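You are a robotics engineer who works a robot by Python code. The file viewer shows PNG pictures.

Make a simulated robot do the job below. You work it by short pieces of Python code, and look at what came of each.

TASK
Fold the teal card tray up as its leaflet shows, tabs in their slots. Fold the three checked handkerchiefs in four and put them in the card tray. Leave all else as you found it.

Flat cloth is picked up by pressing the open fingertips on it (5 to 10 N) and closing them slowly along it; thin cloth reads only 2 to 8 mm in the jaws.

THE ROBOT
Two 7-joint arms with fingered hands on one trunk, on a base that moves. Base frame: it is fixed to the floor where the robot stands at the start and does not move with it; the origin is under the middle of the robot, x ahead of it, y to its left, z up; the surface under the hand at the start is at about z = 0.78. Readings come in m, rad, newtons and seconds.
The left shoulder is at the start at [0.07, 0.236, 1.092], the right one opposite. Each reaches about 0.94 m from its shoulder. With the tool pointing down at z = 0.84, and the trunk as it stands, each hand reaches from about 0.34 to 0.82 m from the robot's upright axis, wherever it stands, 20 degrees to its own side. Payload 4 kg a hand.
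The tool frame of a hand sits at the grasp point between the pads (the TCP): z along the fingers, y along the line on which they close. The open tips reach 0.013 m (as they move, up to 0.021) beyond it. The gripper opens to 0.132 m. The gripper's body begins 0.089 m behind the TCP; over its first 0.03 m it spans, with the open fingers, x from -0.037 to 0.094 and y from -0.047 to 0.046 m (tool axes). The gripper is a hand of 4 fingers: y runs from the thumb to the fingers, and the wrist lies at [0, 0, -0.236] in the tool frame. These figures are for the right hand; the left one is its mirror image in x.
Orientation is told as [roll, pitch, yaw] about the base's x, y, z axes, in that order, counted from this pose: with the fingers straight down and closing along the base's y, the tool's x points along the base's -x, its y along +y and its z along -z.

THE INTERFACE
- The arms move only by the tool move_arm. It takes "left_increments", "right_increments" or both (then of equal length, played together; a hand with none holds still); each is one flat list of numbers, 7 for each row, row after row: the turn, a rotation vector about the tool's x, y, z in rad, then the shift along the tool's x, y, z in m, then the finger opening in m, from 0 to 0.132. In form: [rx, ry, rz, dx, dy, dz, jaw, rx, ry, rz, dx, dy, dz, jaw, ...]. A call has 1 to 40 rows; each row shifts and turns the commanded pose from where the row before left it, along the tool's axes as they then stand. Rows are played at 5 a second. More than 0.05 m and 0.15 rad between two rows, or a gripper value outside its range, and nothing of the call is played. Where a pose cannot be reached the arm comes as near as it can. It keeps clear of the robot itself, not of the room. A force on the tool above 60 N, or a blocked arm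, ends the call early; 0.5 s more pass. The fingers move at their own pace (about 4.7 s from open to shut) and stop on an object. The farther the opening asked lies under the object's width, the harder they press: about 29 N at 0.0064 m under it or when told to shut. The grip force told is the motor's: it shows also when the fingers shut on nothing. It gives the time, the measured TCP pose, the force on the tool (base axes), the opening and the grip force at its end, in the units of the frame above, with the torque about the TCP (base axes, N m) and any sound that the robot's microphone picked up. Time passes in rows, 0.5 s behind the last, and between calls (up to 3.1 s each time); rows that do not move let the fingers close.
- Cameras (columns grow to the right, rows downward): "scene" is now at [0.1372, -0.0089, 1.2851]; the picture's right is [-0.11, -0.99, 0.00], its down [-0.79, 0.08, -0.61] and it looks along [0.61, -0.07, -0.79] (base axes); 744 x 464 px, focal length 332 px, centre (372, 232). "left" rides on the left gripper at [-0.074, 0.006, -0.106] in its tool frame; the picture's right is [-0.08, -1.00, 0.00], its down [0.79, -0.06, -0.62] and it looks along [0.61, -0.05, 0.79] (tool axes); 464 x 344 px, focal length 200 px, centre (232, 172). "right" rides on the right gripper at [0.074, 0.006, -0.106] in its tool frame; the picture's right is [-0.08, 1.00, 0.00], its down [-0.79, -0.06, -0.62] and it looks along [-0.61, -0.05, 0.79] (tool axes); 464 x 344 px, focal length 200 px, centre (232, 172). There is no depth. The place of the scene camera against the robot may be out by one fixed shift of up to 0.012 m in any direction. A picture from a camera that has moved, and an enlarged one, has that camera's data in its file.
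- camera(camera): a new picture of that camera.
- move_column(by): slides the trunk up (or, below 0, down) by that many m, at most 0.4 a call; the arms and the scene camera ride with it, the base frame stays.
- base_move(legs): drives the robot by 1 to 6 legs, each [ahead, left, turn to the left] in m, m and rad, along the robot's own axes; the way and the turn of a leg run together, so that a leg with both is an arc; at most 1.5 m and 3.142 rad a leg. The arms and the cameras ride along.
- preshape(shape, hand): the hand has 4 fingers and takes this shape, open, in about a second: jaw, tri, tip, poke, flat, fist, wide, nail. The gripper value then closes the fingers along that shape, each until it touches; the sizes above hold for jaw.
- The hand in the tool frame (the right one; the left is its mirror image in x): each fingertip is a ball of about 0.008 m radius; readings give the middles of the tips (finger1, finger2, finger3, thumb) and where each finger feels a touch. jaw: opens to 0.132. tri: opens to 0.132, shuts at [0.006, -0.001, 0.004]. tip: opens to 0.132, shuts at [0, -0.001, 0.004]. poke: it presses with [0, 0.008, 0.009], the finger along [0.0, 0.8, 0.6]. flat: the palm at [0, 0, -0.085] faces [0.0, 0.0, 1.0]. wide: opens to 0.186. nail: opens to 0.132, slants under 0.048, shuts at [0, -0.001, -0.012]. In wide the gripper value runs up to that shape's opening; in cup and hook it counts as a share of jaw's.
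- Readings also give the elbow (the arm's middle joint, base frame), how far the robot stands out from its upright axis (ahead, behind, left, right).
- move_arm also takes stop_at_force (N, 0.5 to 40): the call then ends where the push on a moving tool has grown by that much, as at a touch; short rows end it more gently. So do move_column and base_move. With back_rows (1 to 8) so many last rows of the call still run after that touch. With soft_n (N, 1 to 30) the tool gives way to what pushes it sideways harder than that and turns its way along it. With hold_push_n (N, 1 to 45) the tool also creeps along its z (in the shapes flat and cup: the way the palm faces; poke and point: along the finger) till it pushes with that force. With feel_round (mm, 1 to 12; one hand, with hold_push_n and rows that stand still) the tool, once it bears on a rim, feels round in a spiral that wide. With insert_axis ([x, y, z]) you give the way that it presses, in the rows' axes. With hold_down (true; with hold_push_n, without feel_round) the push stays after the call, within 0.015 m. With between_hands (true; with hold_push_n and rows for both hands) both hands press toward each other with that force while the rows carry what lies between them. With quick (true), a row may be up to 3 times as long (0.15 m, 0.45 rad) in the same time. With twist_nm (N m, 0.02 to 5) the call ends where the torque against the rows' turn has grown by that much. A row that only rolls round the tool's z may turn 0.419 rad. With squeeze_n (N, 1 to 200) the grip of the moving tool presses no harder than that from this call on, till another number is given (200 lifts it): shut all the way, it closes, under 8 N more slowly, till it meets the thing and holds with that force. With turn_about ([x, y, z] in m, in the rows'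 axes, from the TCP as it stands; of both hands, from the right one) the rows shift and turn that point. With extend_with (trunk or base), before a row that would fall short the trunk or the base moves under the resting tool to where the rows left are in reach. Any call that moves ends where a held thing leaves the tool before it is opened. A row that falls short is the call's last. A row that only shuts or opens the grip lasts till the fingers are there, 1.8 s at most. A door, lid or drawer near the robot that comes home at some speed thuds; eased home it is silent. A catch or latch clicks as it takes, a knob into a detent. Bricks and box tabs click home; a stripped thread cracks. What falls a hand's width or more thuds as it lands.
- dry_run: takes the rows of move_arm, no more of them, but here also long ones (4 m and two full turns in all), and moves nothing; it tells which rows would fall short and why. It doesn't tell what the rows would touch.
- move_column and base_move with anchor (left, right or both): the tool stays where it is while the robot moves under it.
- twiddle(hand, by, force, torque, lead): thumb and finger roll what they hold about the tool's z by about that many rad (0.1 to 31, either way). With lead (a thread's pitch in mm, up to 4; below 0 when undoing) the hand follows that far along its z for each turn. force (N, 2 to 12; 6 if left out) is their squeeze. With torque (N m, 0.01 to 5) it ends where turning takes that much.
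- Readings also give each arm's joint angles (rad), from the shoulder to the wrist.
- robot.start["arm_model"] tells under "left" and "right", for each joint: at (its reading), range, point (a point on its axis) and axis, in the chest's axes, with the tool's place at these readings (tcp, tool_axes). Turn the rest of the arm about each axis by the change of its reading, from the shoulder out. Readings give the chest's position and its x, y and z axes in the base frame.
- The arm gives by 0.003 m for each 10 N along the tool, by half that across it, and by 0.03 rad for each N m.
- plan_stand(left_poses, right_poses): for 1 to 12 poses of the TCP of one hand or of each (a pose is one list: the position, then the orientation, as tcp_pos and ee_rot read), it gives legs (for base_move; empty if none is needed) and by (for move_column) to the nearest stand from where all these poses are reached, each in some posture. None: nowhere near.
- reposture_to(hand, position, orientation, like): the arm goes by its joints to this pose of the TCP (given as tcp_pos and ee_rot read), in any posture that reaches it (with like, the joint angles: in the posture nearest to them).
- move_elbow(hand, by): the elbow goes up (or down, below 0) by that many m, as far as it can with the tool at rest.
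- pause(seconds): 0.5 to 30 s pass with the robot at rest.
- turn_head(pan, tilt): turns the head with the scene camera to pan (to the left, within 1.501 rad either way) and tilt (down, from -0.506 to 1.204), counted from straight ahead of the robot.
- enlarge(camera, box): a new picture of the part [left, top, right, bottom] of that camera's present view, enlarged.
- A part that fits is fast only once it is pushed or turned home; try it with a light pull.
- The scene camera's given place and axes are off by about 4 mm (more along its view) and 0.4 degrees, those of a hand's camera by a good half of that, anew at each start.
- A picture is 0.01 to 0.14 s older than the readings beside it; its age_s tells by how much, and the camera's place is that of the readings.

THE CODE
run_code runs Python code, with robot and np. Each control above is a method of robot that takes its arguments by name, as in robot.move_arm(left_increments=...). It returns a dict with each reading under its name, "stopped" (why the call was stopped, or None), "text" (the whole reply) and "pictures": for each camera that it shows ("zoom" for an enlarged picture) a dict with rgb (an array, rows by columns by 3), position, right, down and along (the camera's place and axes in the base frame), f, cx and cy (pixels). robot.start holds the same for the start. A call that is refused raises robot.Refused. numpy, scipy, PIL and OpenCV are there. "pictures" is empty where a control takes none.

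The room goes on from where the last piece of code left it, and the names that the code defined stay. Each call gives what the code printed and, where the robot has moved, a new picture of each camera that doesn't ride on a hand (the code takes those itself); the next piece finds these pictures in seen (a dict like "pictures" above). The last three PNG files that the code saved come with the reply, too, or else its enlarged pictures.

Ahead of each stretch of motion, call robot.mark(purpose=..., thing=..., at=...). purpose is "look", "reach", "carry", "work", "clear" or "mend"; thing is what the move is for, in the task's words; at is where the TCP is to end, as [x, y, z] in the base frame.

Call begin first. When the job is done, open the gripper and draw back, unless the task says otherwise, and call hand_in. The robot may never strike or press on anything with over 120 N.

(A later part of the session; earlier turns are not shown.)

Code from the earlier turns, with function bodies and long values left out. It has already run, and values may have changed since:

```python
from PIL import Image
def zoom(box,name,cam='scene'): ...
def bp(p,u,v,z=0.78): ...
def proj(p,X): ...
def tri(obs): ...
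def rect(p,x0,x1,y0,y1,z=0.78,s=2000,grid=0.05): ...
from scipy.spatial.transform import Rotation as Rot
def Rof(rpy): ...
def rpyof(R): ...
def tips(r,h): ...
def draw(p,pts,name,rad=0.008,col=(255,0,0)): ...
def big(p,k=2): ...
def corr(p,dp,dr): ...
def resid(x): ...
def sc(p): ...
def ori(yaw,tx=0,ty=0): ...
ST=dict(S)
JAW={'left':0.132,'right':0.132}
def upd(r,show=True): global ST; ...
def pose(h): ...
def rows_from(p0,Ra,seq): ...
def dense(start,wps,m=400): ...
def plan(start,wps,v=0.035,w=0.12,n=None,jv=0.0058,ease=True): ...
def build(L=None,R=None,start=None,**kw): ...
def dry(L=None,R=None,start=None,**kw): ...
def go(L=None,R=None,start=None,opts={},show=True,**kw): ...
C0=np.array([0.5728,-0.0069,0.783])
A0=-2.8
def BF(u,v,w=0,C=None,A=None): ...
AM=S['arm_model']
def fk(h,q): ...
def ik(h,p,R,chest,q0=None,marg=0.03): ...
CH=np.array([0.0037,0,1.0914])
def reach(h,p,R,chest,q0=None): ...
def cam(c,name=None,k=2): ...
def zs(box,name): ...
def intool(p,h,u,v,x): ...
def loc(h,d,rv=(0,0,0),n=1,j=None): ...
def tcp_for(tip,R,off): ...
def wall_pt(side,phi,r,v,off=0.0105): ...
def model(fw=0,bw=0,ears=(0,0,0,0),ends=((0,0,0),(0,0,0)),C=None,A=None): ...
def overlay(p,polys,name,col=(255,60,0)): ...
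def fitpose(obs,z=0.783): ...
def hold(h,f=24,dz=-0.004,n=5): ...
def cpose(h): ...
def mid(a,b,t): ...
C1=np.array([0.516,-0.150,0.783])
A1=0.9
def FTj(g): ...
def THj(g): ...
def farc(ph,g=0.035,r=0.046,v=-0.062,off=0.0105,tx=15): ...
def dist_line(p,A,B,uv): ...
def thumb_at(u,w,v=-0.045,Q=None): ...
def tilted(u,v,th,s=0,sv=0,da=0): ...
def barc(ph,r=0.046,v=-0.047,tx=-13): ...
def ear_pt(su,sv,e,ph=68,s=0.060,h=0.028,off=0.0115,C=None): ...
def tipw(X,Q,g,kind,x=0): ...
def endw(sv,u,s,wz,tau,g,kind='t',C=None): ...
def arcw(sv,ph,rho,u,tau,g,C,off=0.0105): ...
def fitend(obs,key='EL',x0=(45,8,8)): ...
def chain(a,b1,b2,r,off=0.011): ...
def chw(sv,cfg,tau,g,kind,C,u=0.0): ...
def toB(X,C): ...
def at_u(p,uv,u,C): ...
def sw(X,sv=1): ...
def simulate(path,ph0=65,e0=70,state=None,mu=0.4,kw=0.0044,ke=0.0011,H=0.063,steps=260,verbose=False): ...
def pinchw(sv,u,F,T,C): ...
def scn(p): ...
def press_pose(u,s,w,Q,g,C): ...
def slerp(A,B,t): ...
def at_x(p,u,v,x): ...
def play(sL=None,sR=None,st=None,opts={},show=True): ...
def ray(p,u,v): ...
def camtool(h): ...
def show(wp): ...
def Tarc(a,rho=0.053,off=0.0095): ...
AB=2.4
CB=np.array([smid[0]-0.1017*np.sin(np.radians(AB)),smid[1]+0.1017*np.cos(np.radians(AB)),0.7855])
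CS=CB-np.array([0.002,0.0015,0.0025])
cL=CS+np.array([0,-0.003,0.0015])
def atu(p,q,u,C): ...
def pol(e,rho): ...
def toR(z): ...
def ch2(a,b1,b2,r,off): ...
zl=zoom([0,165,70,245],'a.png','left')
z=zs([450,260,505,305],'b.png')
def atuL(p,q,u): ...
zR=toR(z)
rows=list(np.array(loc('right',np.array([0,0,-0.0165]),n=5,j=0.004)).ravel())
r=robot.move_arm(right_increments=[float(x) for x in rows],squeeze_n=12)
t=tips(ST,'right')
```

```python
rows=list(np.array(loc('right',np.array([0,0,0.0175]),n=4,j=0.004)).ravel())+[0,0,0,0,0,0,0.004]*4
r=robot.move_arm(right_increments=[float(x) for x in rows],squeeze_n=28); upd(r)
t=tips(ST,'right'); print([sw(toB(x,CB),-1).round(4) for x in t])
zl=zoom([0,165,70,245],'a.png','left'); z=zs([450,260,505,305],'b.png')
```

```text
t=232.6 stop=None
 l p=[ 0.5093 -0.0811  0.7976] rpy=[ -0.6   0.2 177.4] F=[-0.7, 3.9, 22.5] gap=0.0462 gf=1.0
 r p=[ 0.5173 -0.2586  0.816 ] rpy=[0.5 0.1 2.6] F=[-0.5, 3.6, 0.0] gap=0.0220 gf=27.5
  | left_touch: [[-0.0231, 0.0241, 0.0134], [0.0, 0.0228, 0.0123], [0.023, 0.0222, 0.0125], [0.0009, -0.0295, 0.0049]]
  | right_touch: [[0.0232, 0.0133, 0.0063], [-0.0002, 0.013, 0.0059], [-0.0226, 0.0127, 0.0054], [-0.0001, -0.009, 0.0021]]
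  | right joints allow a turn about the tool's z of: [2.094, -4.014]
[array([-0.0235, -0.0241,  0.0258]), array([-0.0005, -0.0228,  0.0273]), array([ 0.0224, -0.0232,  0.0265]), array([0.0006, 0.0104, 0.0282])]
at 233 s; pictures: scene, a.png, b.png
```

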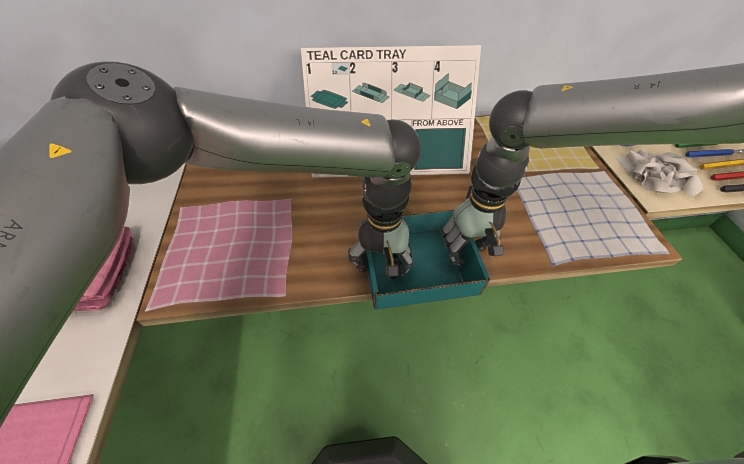

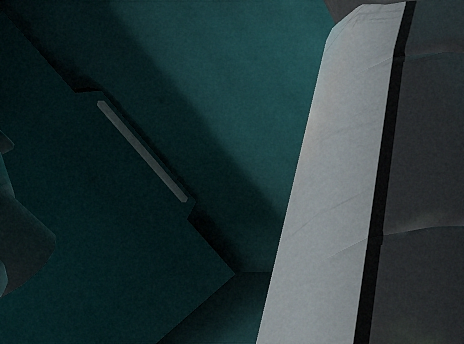

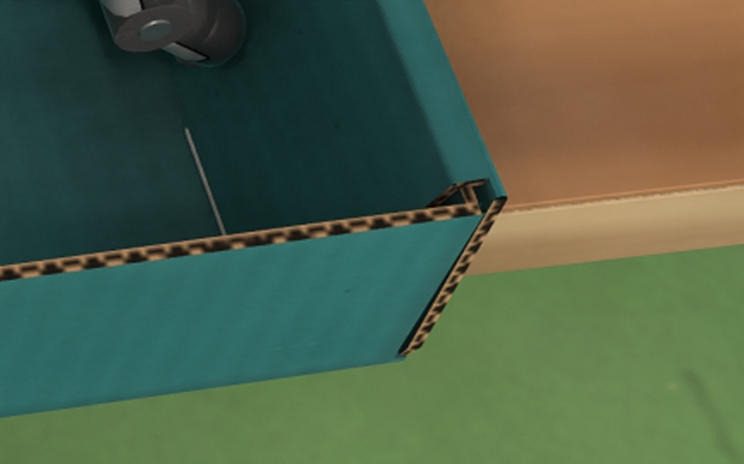

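```python
CB=CB+np.array([0,-0.001,0]); cL=cL+np.array([0,-0.001,0]); CS=CS+np.array([0,-0.001,0])
pRc=np.array([0.5175,-0.2597,0.8125])+np.array([0,0,0.0045-0.0165+0.0175]); RRc=cpose('right')[1]
print(pRc,cpose('right')[0])
w1=pinchw(-1,0,(-0.030,0.0255),(0.0135,0.027),CB)
w2=pinchw(-1,0,(-0.0335,0.0135),(0.0130,0.0215),CB)
show([w1,w2])
robot.mark(purpose='work',thing='teal card tray, push the right inner wall out against the ears',at=[float(x) for x in w2[0]])
r=go(R=[w1,w2],start={'right':(pRc,RRc,0.016)},v=0.004,w=0.06,jv=0.004)
t=tips(ST,'right'); print([sw(toB(x,CB),-1).round(4) for x in t])
zl=zoom([0,165,70,245],'a.png','left'); z=zs([450,260,505,305],'b.png')
```

```text
[ 0.5175 -0.2597  0.818 ] [ 0.5174 -0.2592  0.816 ]
[ 0.5173 -0.2556  0.8167] g 0.027 T [0.     0.0135 0.028 ] F [ 0.     -0.03    0.0255]
[ 0.5172 -0.2529  0.8078] g 0.03 T [0.     0.0128 0.0225] F [ 0.     -0.0335  0.0135]
t=234.7 stop=None
 l p=[ 0.5093 -0.081   0.7975] rpy=[ -0.7   0.2 177.4] F=[0.1, 3.5, 21.8] gap=0.0462 gf=0.8
 r p=[ 0.5176 -0.2539  0.8094] rpy=[-10.3   0.3   2. ] F=[-0.1, -0.8, 3.6] gap=0.0313 gf=0.0
  | left_touch: [[-0.0243, 0.0231, 0.0132], [-0.0014, 0.0232, 0.0128], [0.0221, 0.0239, 0.0136], [0.0009, -0.0285, 0.0044]]
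  | right_touch: [[0.0229, 0.0168, 0.0094], [0.0001, 0.0171, 0.0086], [-0.0231, 0.0166, 0.0081], [-0.0003, -0.0133, 0.0005]]
  | right joints allow a turn about the tool's z of: [1.92, -4.189]
[array([-0.0225, -0.0327,  0.0147]), array([ 0.0004, -0.0323,  0.0154]), array([ 0.0234, -0.0328,  0.0141]), array([0.0003, 0.0104, 0.0254])]
at 235 s; pictures: scene, a.png, b.png
```

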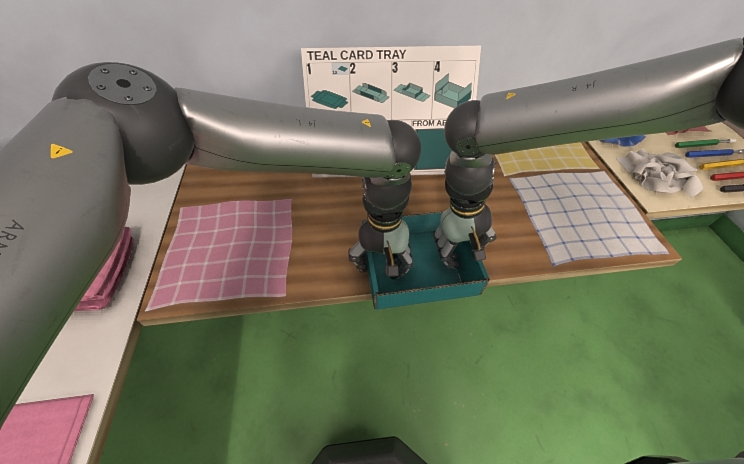

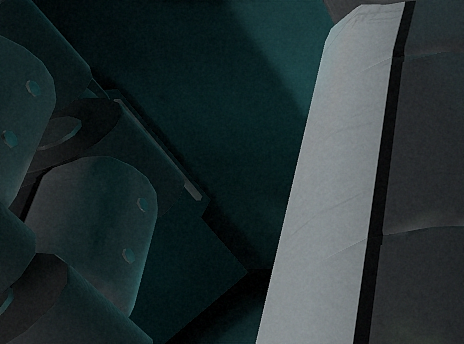

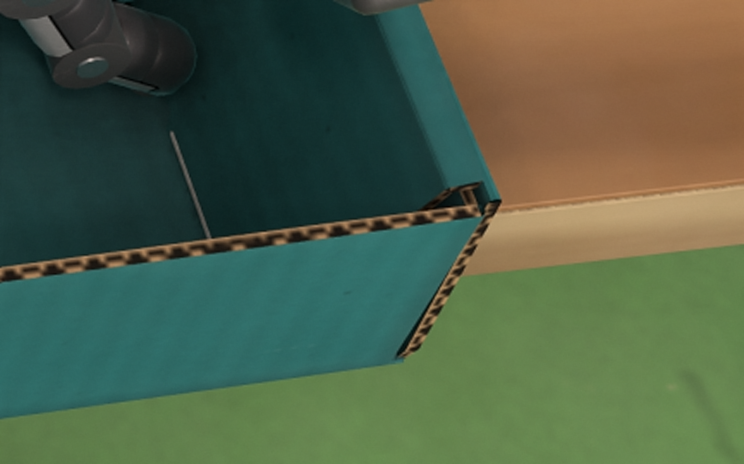

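```python
pRc,RRc=cpose('right')[:2]
w1=pinchw(-1,0,(-0.027,0.0165),(0.0105,0.0235),CB); w1=(w1[0],w1[1],0.012)
w2=pinchw(-1,0,(-0.0185,0.0185),(0.0100,0.0215),CB); w2=(w2[0],w2[1],0.003)
r=go(R=[w1,w2,(w2[0]+np.array([0,0,0.0001]),w2[1],0.002)],start={'right':(pRc,RRc,0.030)},v=0.003,w=0.03,jv=0.004,opts={'squeeze_n':29})
t=tips(ST,'right'); print([sw(toB(x,CB),-1).round(4) for x in t])
zl=zoom([0,165,70,245],'a.png','left'); z=zs([450,260,505,305],'b.png')
```

```text
t=237.4 stop=None
 l p=[ 0.509  -0.0808  0.7974] rpy=[ -0.8   0.2 177.3] F=[-0.8, 4.9, 22.4] gap=0.0461 gf=0.7
 r p=[ 0.5165 -0.2618  0.8087] rpy=[-6.3  0.1  2.3] F=[-0.2, -7.3, -1.9] gap=0.0156 gf=28.8
  | left_touch: [[-0.0227, 0.0216, 0.0129], [-0.0002, 0.0229, 0.0129], [0.0233, 0.0225, 0.0138], [0.0005, -0.029, 0.0035]]
  | right_touch: [[0.0234, 0.0057, 0.004], [0.0001, 0.0057, 0.0041], [-0.0228, 0.0053, 0.005], [-0.0001, -0.004, 0.0002]]
  | right joints allow a turn about the tool's z of: [1.92, -4.189]
[array([-0.0239, -0.0147,  0.0187]), array([-0.0005, -0.0136,  0.0193]), array([ 0.0215, -0.0133,  0.0197]), array([-0.0008,  0.0087,  0.0238])]
at 237 s; pictures: scene, a.png, b.png
```

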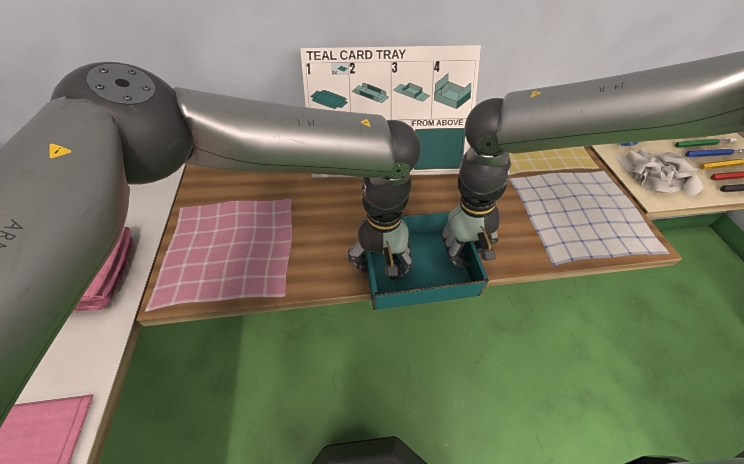

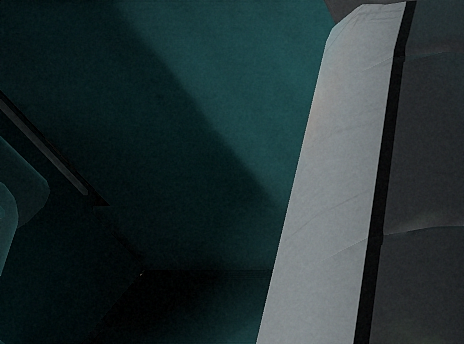

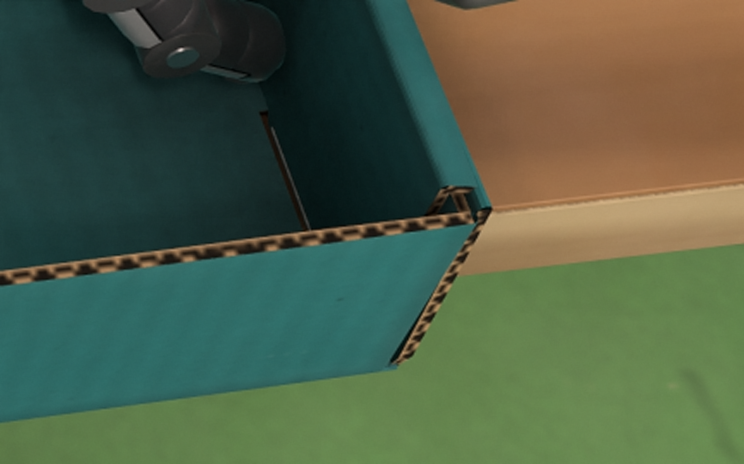

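```python
pRc,RRc=cpose('right')[:2]; print(pRc, w2[0])
p_=w2[0].copy(); Q_=w2[1]
Qd=ori(AB,0,-12)
a=(p_+np.array([0,-0.003,-0.003]),slerp(Q_,Qd,0.3),0.002)
b=(p_+np.array([0,-0.0035,-0.0135]),Qd,0.002)
robot.mark(purpose='work',thing='teal card tray, press right end wall tabs into their slots',at=[float(x) for x in (p_+np.array([0,-0.003,-0.004]))])
r=go(R=[a,b],start={'right':(p_,Q_,0.002)},v=0.003,w=0.03,opts={'squeeze_n':18})
t=tips(ST,'right'); print([sw(toB(x,CB),-1).round(4) for x in t])
zl=zoom([0,165,70,245],'a.png','left'); z=zs([450,260,505,305],'b.png')
```

```text
[ 0.5165 -0.2604  0.8098] [ 0.5174 -0.2592  0.8104]
t=239.1 stop=None
 l p=[ 0.5088 -0.0803  0.7971] rpy=[ -0.5   0.2 177.5] F=[2.5, 4.0, 23.6] gap=0.0468 gf=4.3
 r p=[ 0.5165 -0.2614  0.8063] rpy=[-11.7   0.1   2.6] F=[-4.4, -1.9, 22.2] gap=0.0149 gf=17.6
  | left_touch: [[-0.023, 0.0226, 0.0126], [0.0005, 0.0229, 0.0129], [0.0229, 0.0231, 0.012], [0.0009, -0.0294, 0.0034]]
  | right_touch: [[0.0236, 0.0065, 0.0033], [-0.0002, 0.0056, 0.0053], [-0.0231, 0.0047, 0.0041], [0.0003, -0.005, 0.0001]]
  | right joints allow a turn about the tool's z of: [1.92, -4.189]
  | heard: click, click
[array([-0.0239, -0.0145,  0.0152]), array([-0.0005, -0.0149,  0.0144]), array([ 0.0215, -0.0134,  0.0163]), array([-0.001 ,  0.0073,  0.022 ])]
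at 239 s; pictures: scene, a.png, b.png
```

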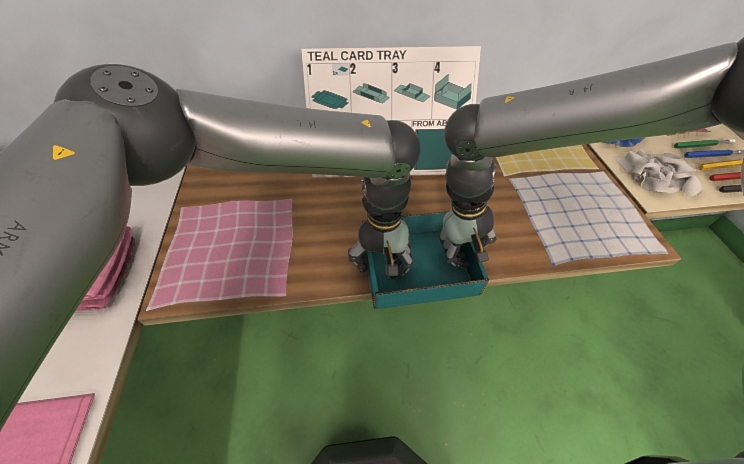

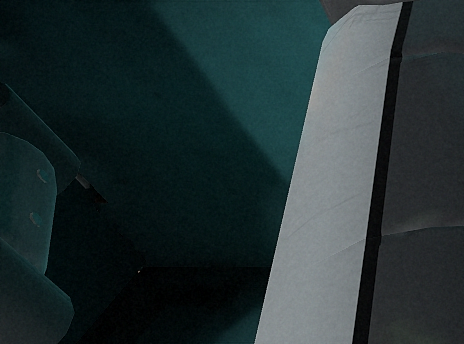

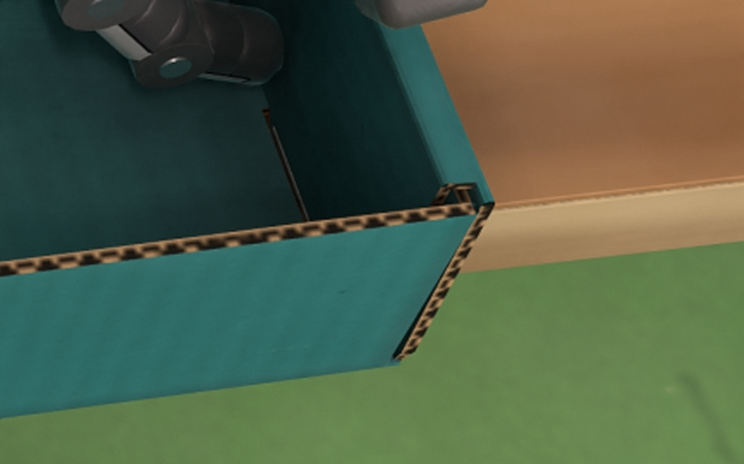

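```python
print(C0,A0,C1,A1)
print(r['text'])
```

```text
[ 0.5728 -0.0069  0.783 ] -2.8 [ 0.516 -0.15   0.783] 0.9
time: 239.1
left_tcp_pos: [0.5088, -0.0803, 0.7971]
left_ee_rot: [-0.009, 0.003, 3.098]
left_force: [2.5, 4.0, 23.6]
left_still pressing with: 22
left_torque: [-0.42, 0.2, 0.06]
left_finger_gap: 0.0468
left_finger_force: 4.3
left_shape: jaw
left_fingertips: [[-0.0237, 0.0235, 0.0025], [0.0006, 0.0242, 0.0032], [0.0232, 0.0244, 0.0022], [-0.0003, -0.0373, 0.0028]]
left_touch: [[-0.023, 0.0226, 0.0126], [0.0005, 0.0229, 0.0129], [0.0229, 0.0231, 0.012], [0.0009, -0.0294, 0.0034]]
left_joint angles: [1.672, -0.129, -2.019, 1.316, -1.155, 0.206, 1.421]
left_elbow: [0.4102, 0.1631, 1.2169]
right_tcp_pos: [0.5165, -0.2614, 0.8063]
right_ee_rot: [-0.204, 0.002, 0.045]
right_force: [-4.4, -1.9, 22.2]
right_torque: [0.08, -0.07, 0.01]
right_finger_gap: 0.0149
right_finger_force: 17.6
right_shape: jaw
right_fingertips: [[0.0229, 0.0123, 0.0032], [-0.0005, 0.0128, 0.0039], [-0.0225, 0.0109, 0.0023], [0.0, -0.0105, 0.0009]]
right_touch: [[0.0236, 0.0065, 0.0033], [-0.0002, 0.0056, 0.0053], [-0.0231, 0.0047, 0.0041], [0.0003, -0.005, 0.0001]]
right_joint angles: [1.812, 0.565, -2.203, 1.758, -1.227, 0.021, 1.1]
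right_elbow: [0.372, -0.4001, 1.251]
right joints allow a turn about the tool's z of: [1.92, -4.189]
trunk travel left (down, up): [-0.674, 0.266]
robot x, y, heading: [0.0006, 0.001, 0.0]
stands out: [0.57, 0.29, 0.3, 0.48]
chest position: [0.0003, 0.0003, 1.1953]
chest axes: [[1.0, 0.0, 0.0], [0.0, 1.0, -0.0004], [0.0, 0.0004, 1.0]]
head pan, tilt: [-0.106, 0.908]
heard: click, click
at 239 s; pictures: none, as the robot has not moved
```

```python
def P6(p,Q): return [float(x) for x in list(p)+list(rpyof(Q))]
print(P6([0.6,0.1,0.8],ori(90,30,0)))
Lp=[P6([0.605,0.35,0.79],ori(90)),P6([0.63,0.35,0.935],ori(90)),P6([0.50,0.35,0.805],ori(90,35,0)),P6([0.56,0.255,0.79],ori(180)),P6([0.57,-0.125,0.95],ori(180)),P6([0.57,0.0,0.81],ori(180,0,-15))]
Rp=[P6([0.605,0.16,0.79],ori(90)),P6([0.63,0.16,0.935],ori(90)),P6([0.50,0.16,0.805],ori(90,35,0))]
try:
    q=robot.plan_stand(left_poses=Lp,right_poses=Rp); print(q['text'])
except Exception as e: print(e)
print(CH if not callable(CH) else 'fn')
for ch in ([0,0,1.195],[0.08,0.03,1.195],[0.1,0.05,1.15]):
    print(ch)
    for h,PP in (('left',Lp),('right',Rp)):
        for x in PP:
            try: print('  ',h,np.round(x[:3],3),reach(h,np.array(x[:3]),Rof(x[3:]),np.array(ch)))
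            except Exception as e: print('err',e)
```

```text
[0.6, 0.1, 0.8, -0.5235987755982988, 0.0, 1.5707963267948966]
legs: [[0.3, 0.15, 0.0], [0.0, 0.0, -0.262]]
by: 0.2
[0.0037 0.     1.0914]
[0, 0, 1.195]
   left [0.605 0.35  0.79 ] (array([ 1.8318,  0.5901, -2.4558,  1.3214, -0.8942,  0.3811, -0.805 ]), np.float64(1.5702284881647924e-05))
   left [0.63  0.35  0.935] (array([ 2.0777,  0.5376, -2.4668,  1.2696, -1.0997,  0.59  , -0.8948]), np.float64(1.8480058501653533e-05))
   left [0.5   0.35  0.805] (array([ 1.9549,  1.2728, -2.5356,  2.1952, -0.4927, -0.6335, -0.999 ]), np.float64(2.248336759498462e-05))
   left [0.56  0.255 0.79 ] (array([ 1.8796,  0.5265, -2.4234,  1.5939, -0.8742,  0.2538,  1.041 ]), np.float64(3.0536925929876712e-06))
   left [ 0.57  -0.125  0.95 ] (array([ 1.9787, -0.3564, -2.173 ,  0.9456, -1.1595,  0.7408,  1.3397]), np.float64(8.264234889557632e-05))
   left [0.57 0.   0.81] (array([ 1.7501,  0.2143, -2.158 ,  1.4498, -0.7839,  0.3151,  1.3188]), np.float64(3.260762151202429e-06))
   right [0.605 0.16  0.79 ] (array([ 1.535 , -0.3714, -2.0251,  0.6668, -1.1384,  0.3019, -0.4367]), np.float64(0.28596923585480655))
   right [0.63  0.16  0.935] (array([ 1.9159, -0.3714, -2.2604,  0.8262, -0.9646,  0.743 , -0.1917]), np.float64(0.31759693358786195))
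   right [0.5   0.16  0.805] (array([ 1.6077, -0.3714, -2.015 ,  1.4542, -1.2915, -0.4988,  0.3037]), np.float64(2.4990762465638935e-05))
[0.08, 0.03, 1.195]
   left [0.605 0.35  0.79 ] (array([ 1.9261,  0.719 , -2.4594,  1.7059, -0.8996,  0.1844, -0.642 ]), np.float64(4.4550065474137314e-05))
   left [0.63  0.35  0.935] (array([ 2.2284,  0.6824, -2.4631,  1.6985, -1.0766,  0.4391, -0.672 ]), np.float64(2.914918326995901e-06))
   left [0.5   0.35  0.805] (array([ 1.8833,  1.4271, -2.5356,  2.4238, -0.4792, -0.838 , -1.0782]), np.float64(3.670898476925125e-05))
   left [0.56  0.255 0.79 ] (array([ 1.9207,  0.5909, -2.4027,  1.9083, -0.89  ,  0.0844,  1.2221]), np.float64(5.514457993664393e-06))
   left [ 0.57  -0.125  0.95 ] (array([ 2.05  , -0.3124, -2.0262,  1.2609, -1.1158,  0.6167,  1.6102]), np.float64(6.603211454555911e-06))
   left [0.57 0.   0.81] (array([ 1.7703,  0.2257, -2.1199,  1.7218, -0.783 ,  0.1442,  1.5091]), np.float64(5.215591144367502e-06))
   right [0.605 0.16  0.79 ] (array([ 1.7022, -0.3342, -2.1962,  1.0758, -1.0161,  0.4163, -0.0821]), np.float64(4.2227007688714175e-05))
   right [0.63  0.16  0.935] (array([ 1.9692, -0.3243, -2.122 ,  1.0531, -1.143 ,  0.6601, -0.1558]), np.float64(6.579260057789098e-05))
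   right [0.5   0.16  0.805] (array([ 1.6214, -0.3714, -2.0078,  1.7467, -1.4361, -0.5428,  0.6202]), np.float64(0.040759449973986006))
[0.1, 0.05, 1.15]
   left [0.605 0.35  0.79 ] (array([ 2.06  ,  0.726 , -2.4726,  1.849 , -0.9436,  0.205 , -0.5491]), np.float64(4.321025414400199e-06))
   left [0.63  0.35  0.935] (array([ 2.3294,  0.6889, -2.4206,  1.7869, -1.149 ,  0.4848, -0.6166]), np.float64(1.7310209933550057e-06))
   left [0.5   0.35  0.805] (array([-0.0762,  1.0598, -0.03  ,  2.4833, -1.4361, -0.793 , -0.8933]), np.float64(0.21557950644086019))
   left [0.56  0.255 0.79 ] (array([ 2.02  ,  0.594 , -2.3566,  2.0294, -0.9521,  0.12  ,  1.3241]), np.float64(5.725829531144571e-06))
   left [ 0.57  -0.125  0.95 ] (array([ 2.1437, -0.3486, -1.9722,  1.2454, -1.1545,  0.7006,  1.6325]), np.float64(7.075403931496775e-06))
   left [0.57 0.   0.81] (array([ 1.854 ,  0.2083, -2.0605,  1.8023, -0.8273,  0.173 ,  1.6143]), np.float64(5.580840580452011e-06))
   right [0.605 0.16  0.79 ] (array([ 1.8307, -0.2301, -2.1311,  1.3128, -1.0226,  0.3994,  0.011 ]), np.float64(5.643563606810339e-06))
   right [0.63  0.16  0.935] (array([ 2.0943, -0.226 , -2.0724,  1.2424, -1.1335,  0.6814, -0.0817]), np.float64(6.7899498421991884e-06))
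   right [0.5   0.16  0.805] (array([ 1.8067, -0.3714, -1.9689,  1.9331, -1.4361, -0.4124,  0.7713]), np.float64(0.041438677104110665))
at 239 s; pictures: scene
```

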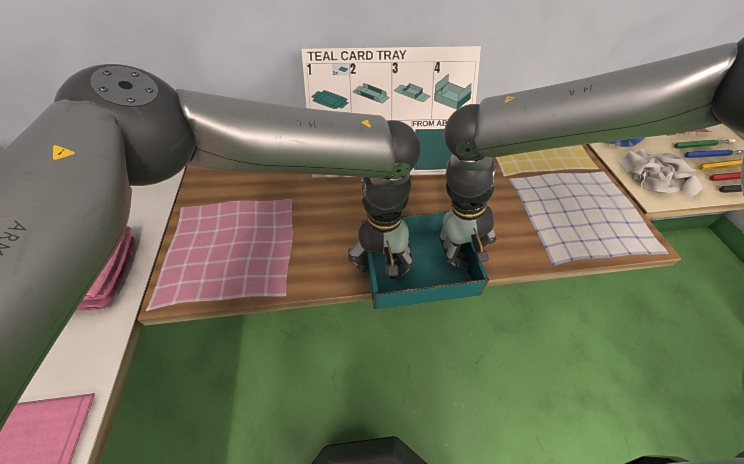

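```python
rng={h:np.array([j['range'] for j in AM[h]['joints']]) if isinstance(AM[h],dict) and 'joints' in AM[h] else None for h in ('left','right')}
print(AM['left'].keys() if isinstance(AM['left'],dict) else type(AM['left']))
print(rng)
def Rzm(t): return Rot.from_rotvec([0,0,t]).as_matrix()
def stand_eval(st,poses,verbose=False):
    x,y,th,cz=st; Rb=Rzm(np.radians(th)); worst=9; errs=0
    for h,PP in poses.items():
        q0=None
        for X in PP:
            p=Rb.T@(np.array(X[:3])-np.array([x,y,0])); Q=Rb.T@Rof(X[3:])
            q,e=reach(h,p,Q,np.array([0,0,cz]),q0); q0=q
            m=np.minimum(q-rng[h][:,0],rng[h][:,1]-q)
            if verbose: print('  ',h,np.round(X[:3],3),round(float(e),4),q.round(2),m.min().round(2),m.argmin())
            worst=min(worst,m.min()); errs=max(errs,e)
    return round(float(errs),4),round(float(worst),3)
for st in [(0.05,0.0,15,1.195),(0.06,0.03,15,1.195),(0.03,0.0,22,1.195),(0.08,0.03,10,1.195),(0.06,0.04,20,1.195),(0.06,0.04,20,1.24)]:
    print(st,stand_eval(st,{'left':Lp,'right':Rp}))
```

```text
dict_keys(['at', 'range', 'point', 'axis', 'slides', 'tcp', 'tool_axes'])
{'left': None, 'right': None}
Traceback (most recent call last):
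  File "code138", line 17, in <module>
    print(st,stand_eval(st,{'left':Lp,'right':Rp}))
             ~~~~~~~~~~^^^^^^^^^^^^^^^^^^^^^^^^^^^
  File "code138", line 12, in stand_eval
    m=np.minimum(q-rng[h][:,0],rng[h][:,1]-q)
                   ~~~~~~^^^^^
TypeError: 'NoneType' object is not subscriptable
at 239 s; pictures: none, as the robot has not moved
```

```python
rng={h:np.array(AM[h]['range']) for h in ('left','right')}
print(rng)
for st in [(0.05,0.0,15,1.195),(0.06,0.03,15,1.195),(0.03,0.0,22,1.195),(0.08,0.03,10,1.195),(0.06,0.04,20,1.195),(0.06,0.04,20,1.24)]:
    print(st,stand_eval(st,{'left':Lp,'right':Rp}))
stand_eval((0.06,0.03,15,1.195),{'left':Lp,'right':Rp},True)
```

```text
{'left': array([[-1.1519,  2.9671],
       [-0.4014,  2.5656],
       [-2.5656,  2.5656],
       [ 0.0349,  2.5133],
       [-1.4661,  1.4661],
       [-2.0071,  2.0071],
       [-3.002 ,  3.002 ]]), 'right': array([[-1.1519,  2.9671],
       [-0.4014,  2.5656],
       [-2.5656,  2.5656],
       [ 0.0349,  2.5133],
       [-1.4661,  1.4661],
       [-2.0071,  2.0071],
       [-3.002 ,  3.002 ]])}
(0.05, 0.0, 15, 1.195) (0.3487, 0.03)
(0.06, 0.03, 15, 1.195) (0.4646, 0.03)
(0.03, 0.0, 22, 1.195) (0.6624, 0.03)
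(0.08, 0.03, 10, 1.195) (0.2369, 0.03)
(0.06, 0.04, 20, 1.195) (0.6972, 0.03)
(0.06, 0.04, 20, 1.24) (0.7042, 0.03)
   left [0.605 0.35  0.79 ] 0.0 [ 1.8   0.28 -2.36  1.34 -0.89  0.37 -0.73] 0.2 2
   left [0.63  0.35  0.935] 0.0 [ 1.99  0.27 -2.25  1.27 -1.15  0.55 -0.85] 0.31 4
   left [0.5   0.35  0.805] 0.0 [ 1.8   0.87 -2.38  2.22 -0.52 -0.7  -0.82] 0.19 2
   left [0.56  0.255 0.79 ] 0.0001 [ 1.57  0.33 -1.88  1.5  -1.27  0.03  0.91] 0.2 4
   left [ 0.57  -0.125  0.95 ] 0.4646 [ 1.82 -0.37 -1.68  1.16 -1.28  0.27  1.33] 0.03 1
   left [0.57 0.   0.81] 0.0 [ 1.56 -0.09 -1.84  1.3  -1.07  0.17  1.16] 0.32 1
   right [0.605 0.16  0.79 ] 0.0 [ 1.77  0.02 -2.24  1.36 -0.95  0.33  0.07] 0.32 2
   right [0.63  0.16  0.935] 0.0001 [ 1.97  0.07 -2.09  1.33 -1.18  0.5  -0.05] 0.28 4
   right [0.5   0.16  0.805] 0.0 [ 1.82 -0.28 -2.22  1.92 -1.29 -0.4   0.91] 0.12 1
at 239 s; pictures: none, as the robot has not moved
```

```python
z=zs([135,190,305,320],'a.png')
im=rect(z,0.44,0.77,0.09,0.42,z=0.783,s=2800,grid=0.02); Image.fromarray(im).save('b.png')
```

```text
at 239 s; pictures: a.png, b.png
```

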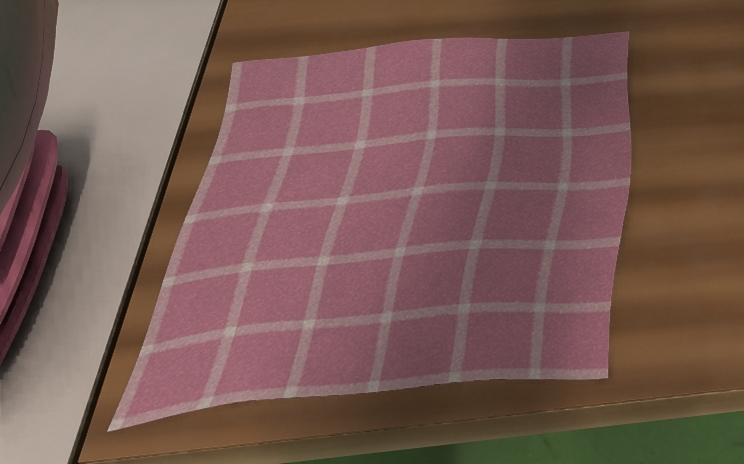

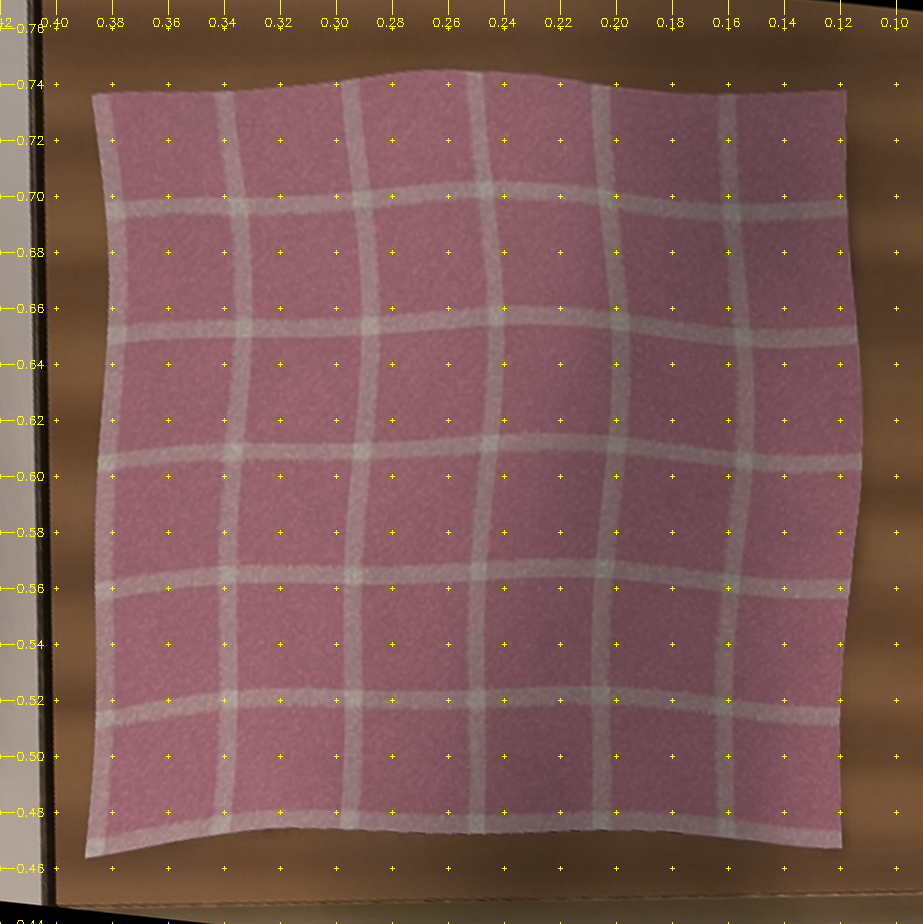

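```python
pRc=np.array([0.5174,-0.2627,0.7969]); RRc=Qd
pLc,RLc=cpose('left')[:2]; print(pLc,cpose('right')[0])
st={'left':(pLc,RLc,0.046),'right':(pRc,RRc,0.002)}
Lw1=(pose('left')[0]+np.array([0,-0.003,0.03]),RLc,0.053)
Lw2=(pose('left')[0]+np.array([0.003,0.003,0.08]),ori(172),0.053)
Lw3=(np.array([0.609,0.168,0.895]),ori(75),0.05)
sL=plan(st['left'],[Lw1,Lw2,Lw3],v=0.03,w=0.13)
un=(np.array([0.5168,-0.2620,0.8072]),Qd,0.002)
Cn=np.array([0.570,-0.035,0]); dA=-2.4
off=un[0]-CB; pe=Rzm(np.radians(dA))@off; pe=np.array([Cn[0]+pe[0],Cn[1]+pe[1],un[0][2]])
en=(pe,Rzm(np.radians(dA))@Qd,0.002)
sR=plan(st['right'],[un],n=3); sR=sR+[sR[-1]]*5+plan(un,[en],v=0.016)
print(len(sL),len(sR),pe)
for i in range(0,len(sL),2): print(i,sL[i][0].round(3),sR[min(i,len(sR)-1)][0].round(3))
```

```text
[ 0.5084 -0.081   0.7865] [ 0.5173 -0.2622  0.7966]
19 19 [ 0.5693 -0.1395  0.8072]
0 [ 0.508 -0.082  0.796] [ 0.517 -0.262  0.8  ]
2 [ 0.509 -0.082  0.846] [ 0.517 -0.262  0.807]
4 [ 0.514 -0.072  0.88 ] [ 0.517 -0.262  0.807]
6 [ 0.522 -0.055  0.885] [ 0.517 -0.262  0.807]
8 [ 0.532 -0.031  0.889] [ 0.519 -0.257  0.807]
10 [0.544 0.001 0.892] [ 0.529 -0.234  0.807]
12 [0.56  0.04  0.893] [ 0.54  -0.207  0.807]
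14 [0.578 0.087 0.895] [ 0.552 -0.181  0.807]
16 [0.598 0.139 0.895] [ 0.563 -0.154  0.807]
18 [0.609 0.168 0.895] [ 0.569 -0.139  0.807]
at 239 s; pictures: none, as the robot has not moved
```

```python
robot.mark(purpose='carry',thing='teal card tray, slide it fully onto the table',at=[float(x) for x in pe])
r=play(sL,sR,st,opts={'squeeze_n':12})
z=zs([300,180,470,310],'a.png')
```

```text
t=243.8 stop=None
 l p=[0.609  0.1671 0.8964] rpy=[ 0.7 -0.5 74.8] F=[-0.2, -0.7, 0.3] gap=0.0517 gf=0.1
 r p=[ 0.5688 -0.1378  0.8074] rpy=[-11.7   0.6   0.3] F=[-0.1, 1.0, 2.3] gap=0.0123 gf=12.1
  | right_touch: [[0.0232, 0.0059, 0.0053], [-0.0002, 0.006, 0.0059], [-0.0229, 0.006, 0.0055], [0.0003, -0.0047, 0.0007]]
  | left joints allow a turn about the tool's z of: [2.443, -3.84]
  | right joints allow a turn about the tool's z of: [1.92, -4.363]
at 244 s; pictures: scene, a.png
```

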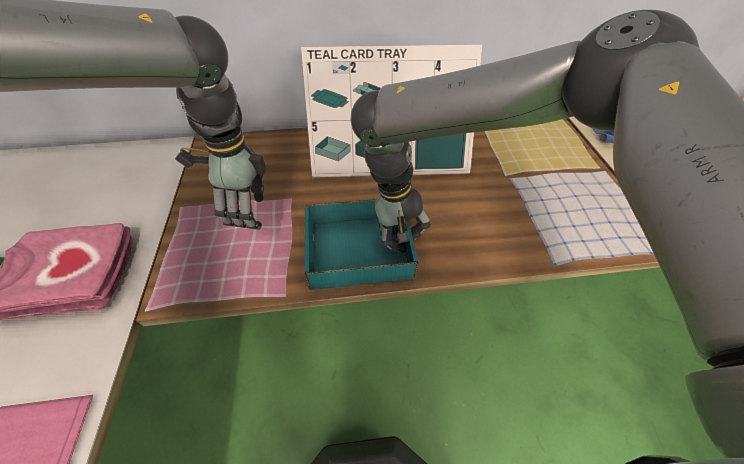

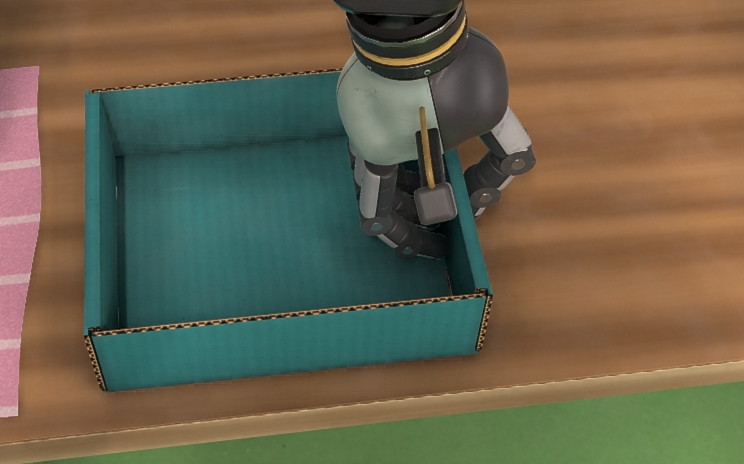

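```python
pRc,RRc=cpose('right')[:2]
s0=(pRc+np.array([0,0,0.002]),RRc,0.022)
w1=(pRc+np.array([0,0,0.018]),slerp(RRc,ori(0),0.5),0.038)
w2=(pRc+np.array([0,0.004,0.072]),ori(6),0.046)
w3=(np.array([0.560,-0.0155,0.90]),ori(75),0.05)
sR=[(pRc,RRc,0.010),(pRc,RRc,0.016),s0]+plan(s0,[w1,w2,w3],v=0.03,w=0.13)
robot.mark(purpose='clear',thing='teal card tray',at=[0.560,-0.0155,0.90])
r=play(None,sR,{'right':(pRc,RRc,0.002)},opts={'squeeze_n':200})
z=zs([300,180,470,310],'a.png')
```

```text
t=249.1 stop=None
 l p=[0.6095 0.167  0.8962] rpy=[ 0.7 -0.5 74.8] F=[-0.1, -0.3, 0.8] gap=0.0517 gf=0.0
 r p=[ 0.5594 -0.0157  0.8998] rpy=[-0.3  0.2 74.9] F=[0.0, 0.5, -0.2] gap=0.0489 gf=0.0
  | right joints allow a turn about the tool's z of: [2.967, -3.316]
at 249 s; pictures: scene, a.png
```

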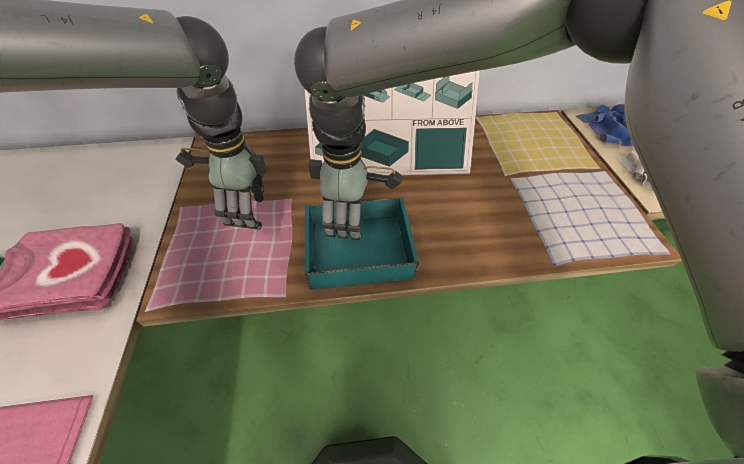

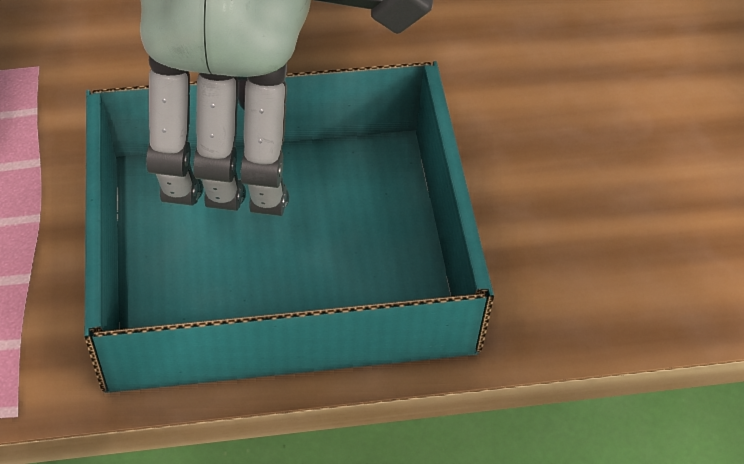

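```python
raw=robot.camera(camera='scene')['pictures']['scene']; cor=sc(raw)
def camR(p): return np.array([p['right'],p['down'],p['along']]).T
Rc0=camR(raw); Rc1=camR(cor)
CP_cam=Rc0.T@(np.array(cor['position'])-np.array(raw['position'])); CR_cam=Rc0.T@Rc1
print(CP_cam, Rot.from_matrix(CR_cam).as_rotvec(degrees=True))
sc_old=sc
def sc(p):
    q=dict(p); Rr=camR(p); q['position']=np.array(p['position'])+Rr@CP_cam; Rn=Rr@CR_cam
    q['right'],q['down'],q['along']=Rn[:,0],Rn[:,1],Rn[:,2]; return q
print(np.array(sc(raw)['position'])-np.array(cor['position']))
for n,q in [('FL top',(89,335)),('FR top',(490,294)),('BR top',(434,63)),('BL top',(89,93))]: print(n,bp(z,*q,0.8445))
for n,q in [('FL bot',(106,390)),('FR bot',(478,352))]: print(n,bp(z,*q,0.782))
print('BR in',bp(z,415,131,0.784),'BL in',bp(z,122,156,0.784))
z1=zs([303,212,333,275],'a.png'); z2=zs([385,208,425,270],'b.png'); pr=cam('right','r.png')
```

```text
[ 0.0075 -0.0068  0.0048] [-0.034   0.2188 -0.0087]
[ 0.  0. -0.]
FL top [0.4785 0.0707 0.8445]
FR top [ 0.4812 -0.1452  0.8445]
BR top [ 0.6547 -0.1433  0.8445]
BL top [0.6519 0.0728 0.8445]
FL bot [0.4792 0.0706 0.782 ]
FR bot [ 0.481  -0.1452  0.782 ]
BR in [ 0.6507 -0.1344  0.784 ] BL in [0.6497 0.0605 0.784 ]
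at 249 s; pictures: a.png, b.png, r.png
```

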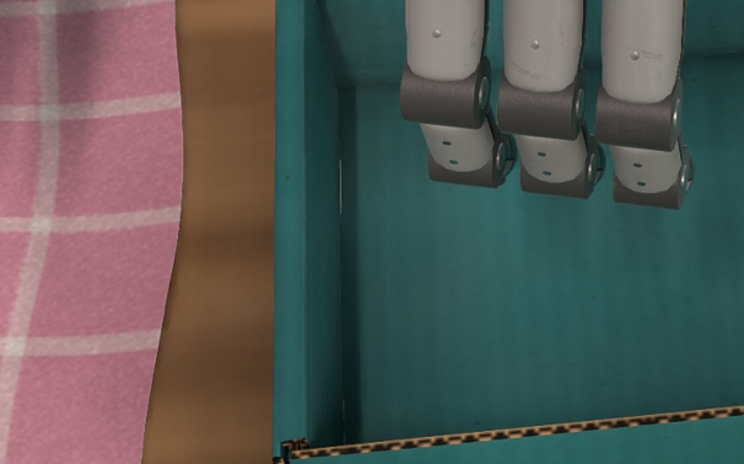

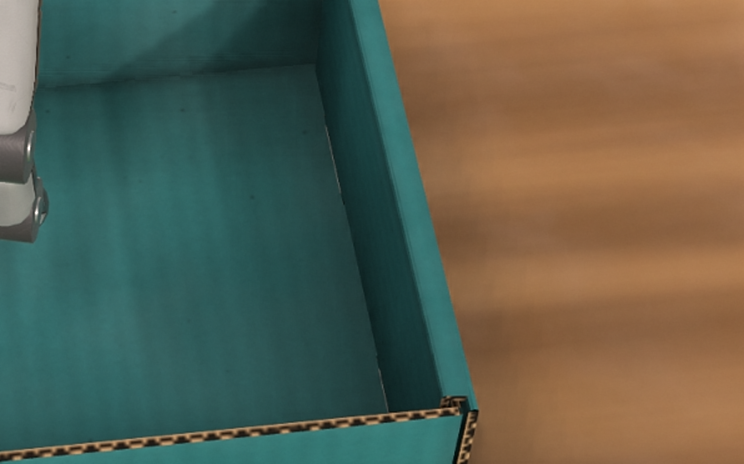

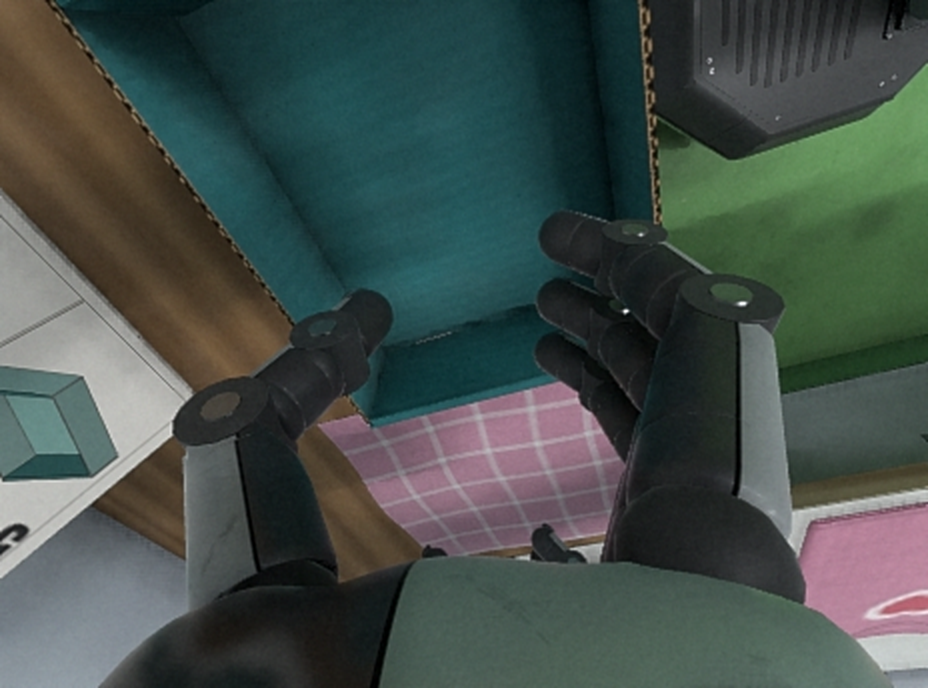

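```python
zoom([185,140,275,205],'a.png','right')
TC=np.array([0.5666,-0.0362,0.784]); TA=0.65
robot.mark(purpose='reach',thing='pink checked handkerchief',at=[0.605,0.16,0.90])
r=robot.base_move(legs=[[0.056,0.022,0.262]]); upd(r)
print([l for l in r['text'].split('\n') if l.startswith(('robot x','stands','chest','head'))])
p=cam('scene','s.png')
```

```text
t=250.9 stop=None
 l p=[0.5978 0.3469 0.8962] rpy=[ 0.6 -0.2 89.7] F=[0.1, -0.7, 0.7] gap=0.0517 gf=0.2
 r p=[0.597  0.1577 0.9001] rpy=[-0.3  0.2 89.8] F=[-0.3, 0.2, -0.1] gap=0.0489 gf=0.1
['robot x, y, heading: [0.0513, 0.029, 0.258]', 'stands out: [0.68, 0.29, 0.42, 0.32]', 'chest position: [0.0572, 0.0308, 1.1946]', 'chest axes: [[0.9662, 0.2576, -0.0043], [-0.2576, 0.9662, -0.0005], [0.0041, 0.0016, 1.0]]', 'head pan, tilt: [-0.106, 0.908]']
at 251 s; pictures: scene, a.png, s.png
```

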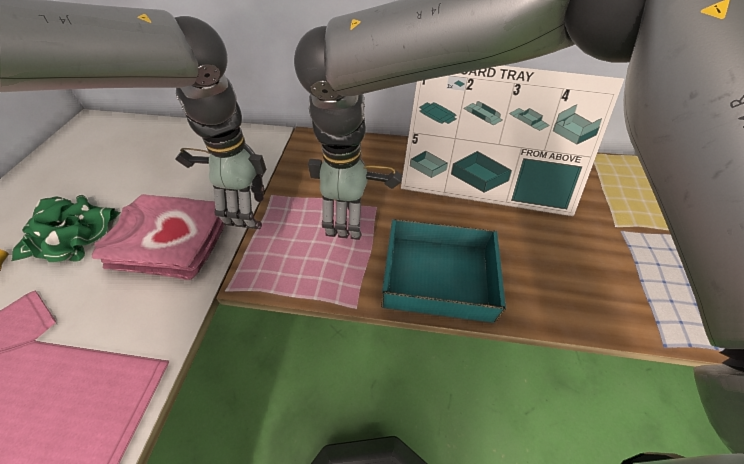

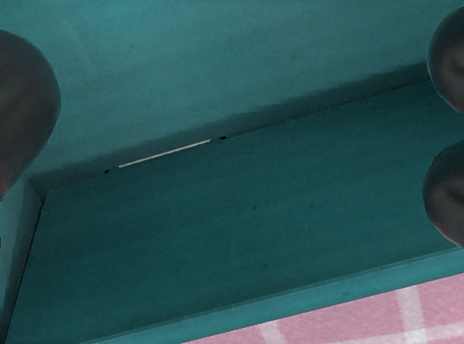

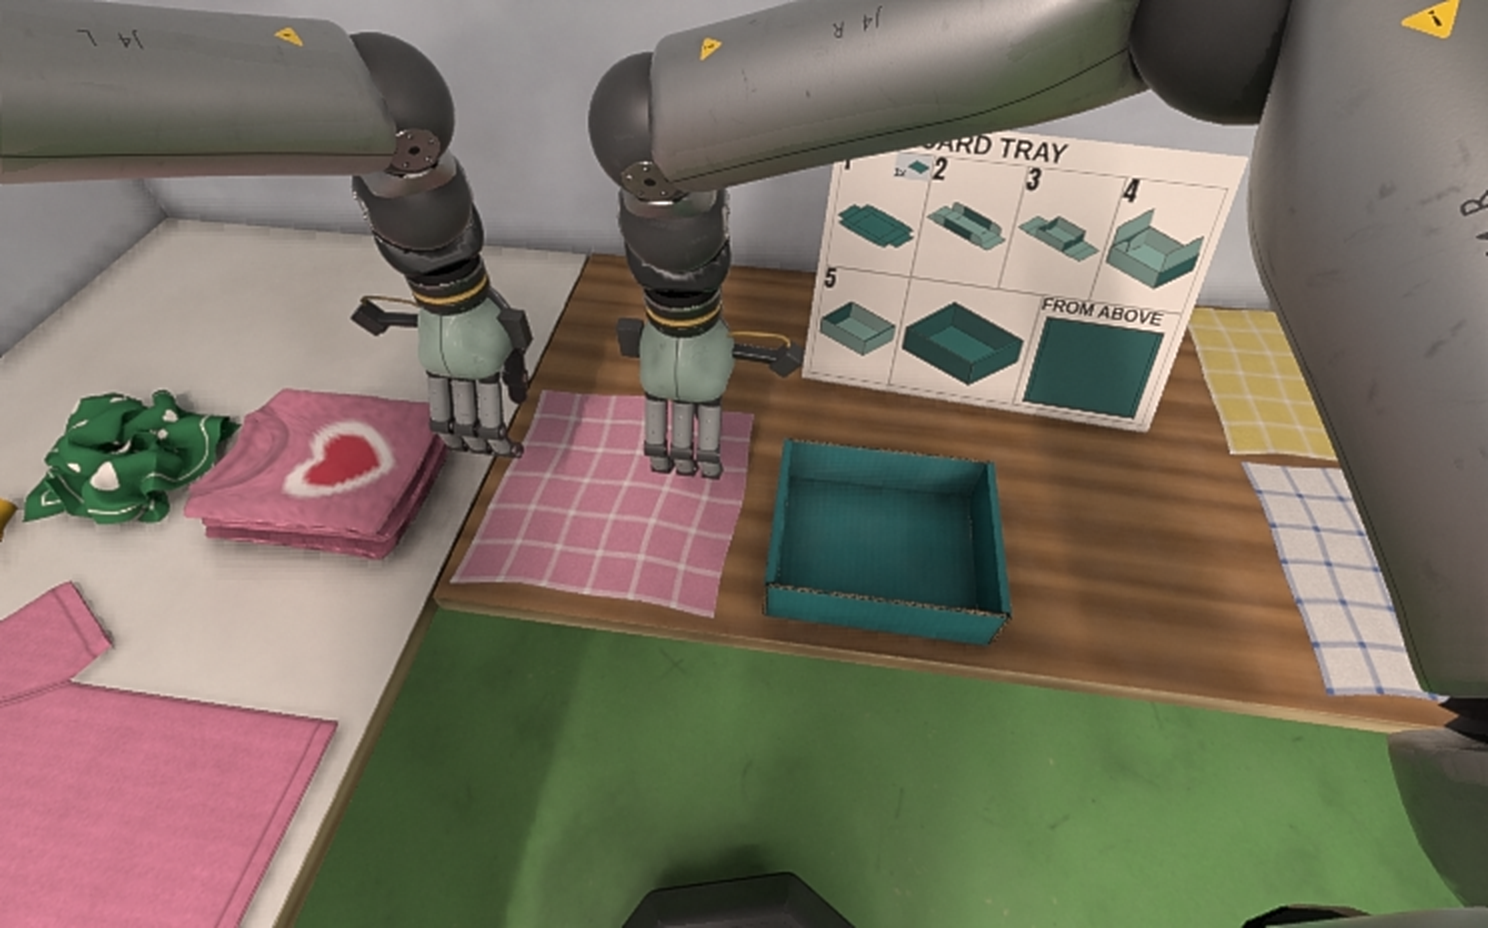

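```python
for n,q in [('FL',(452,581)),('FR',(713,616)),('BL',(545,391)),('BR',(753,414))]: print(n,bp(p,*q,0.783))
for n,q in [('tray FL top',(767,584)),('FR top',(1010,616))]: print(n,bp(p,*q,0.8445))
pl=cam('left','l.png'); pr=cam('right','r.png')
A_=rect(pl,0.44,0.77,0.09,0.42,z=0.7835,s=1600,grid=0.02); B_=rect(pr,0.44,0.77,0.09,0.42,z=0.7845,s=1600,grid=0.02)
Image.fromarray(np.hstack([A_,B_])).save('a.png')
```

```text
FL [0.4677 0.3886 0.783 ]
FR [0.4707 0.1206 0.783 ]
BL [0.7377 0.384  0.783 ]
BR [0.7397 0.1198 0.783 ]
tray FL top [0.4812 0.0706 0.8445]
FR top [ 0.483  -0.1452  0.8445]
at 251 s; pictures: l.png, r.png, a.png
```

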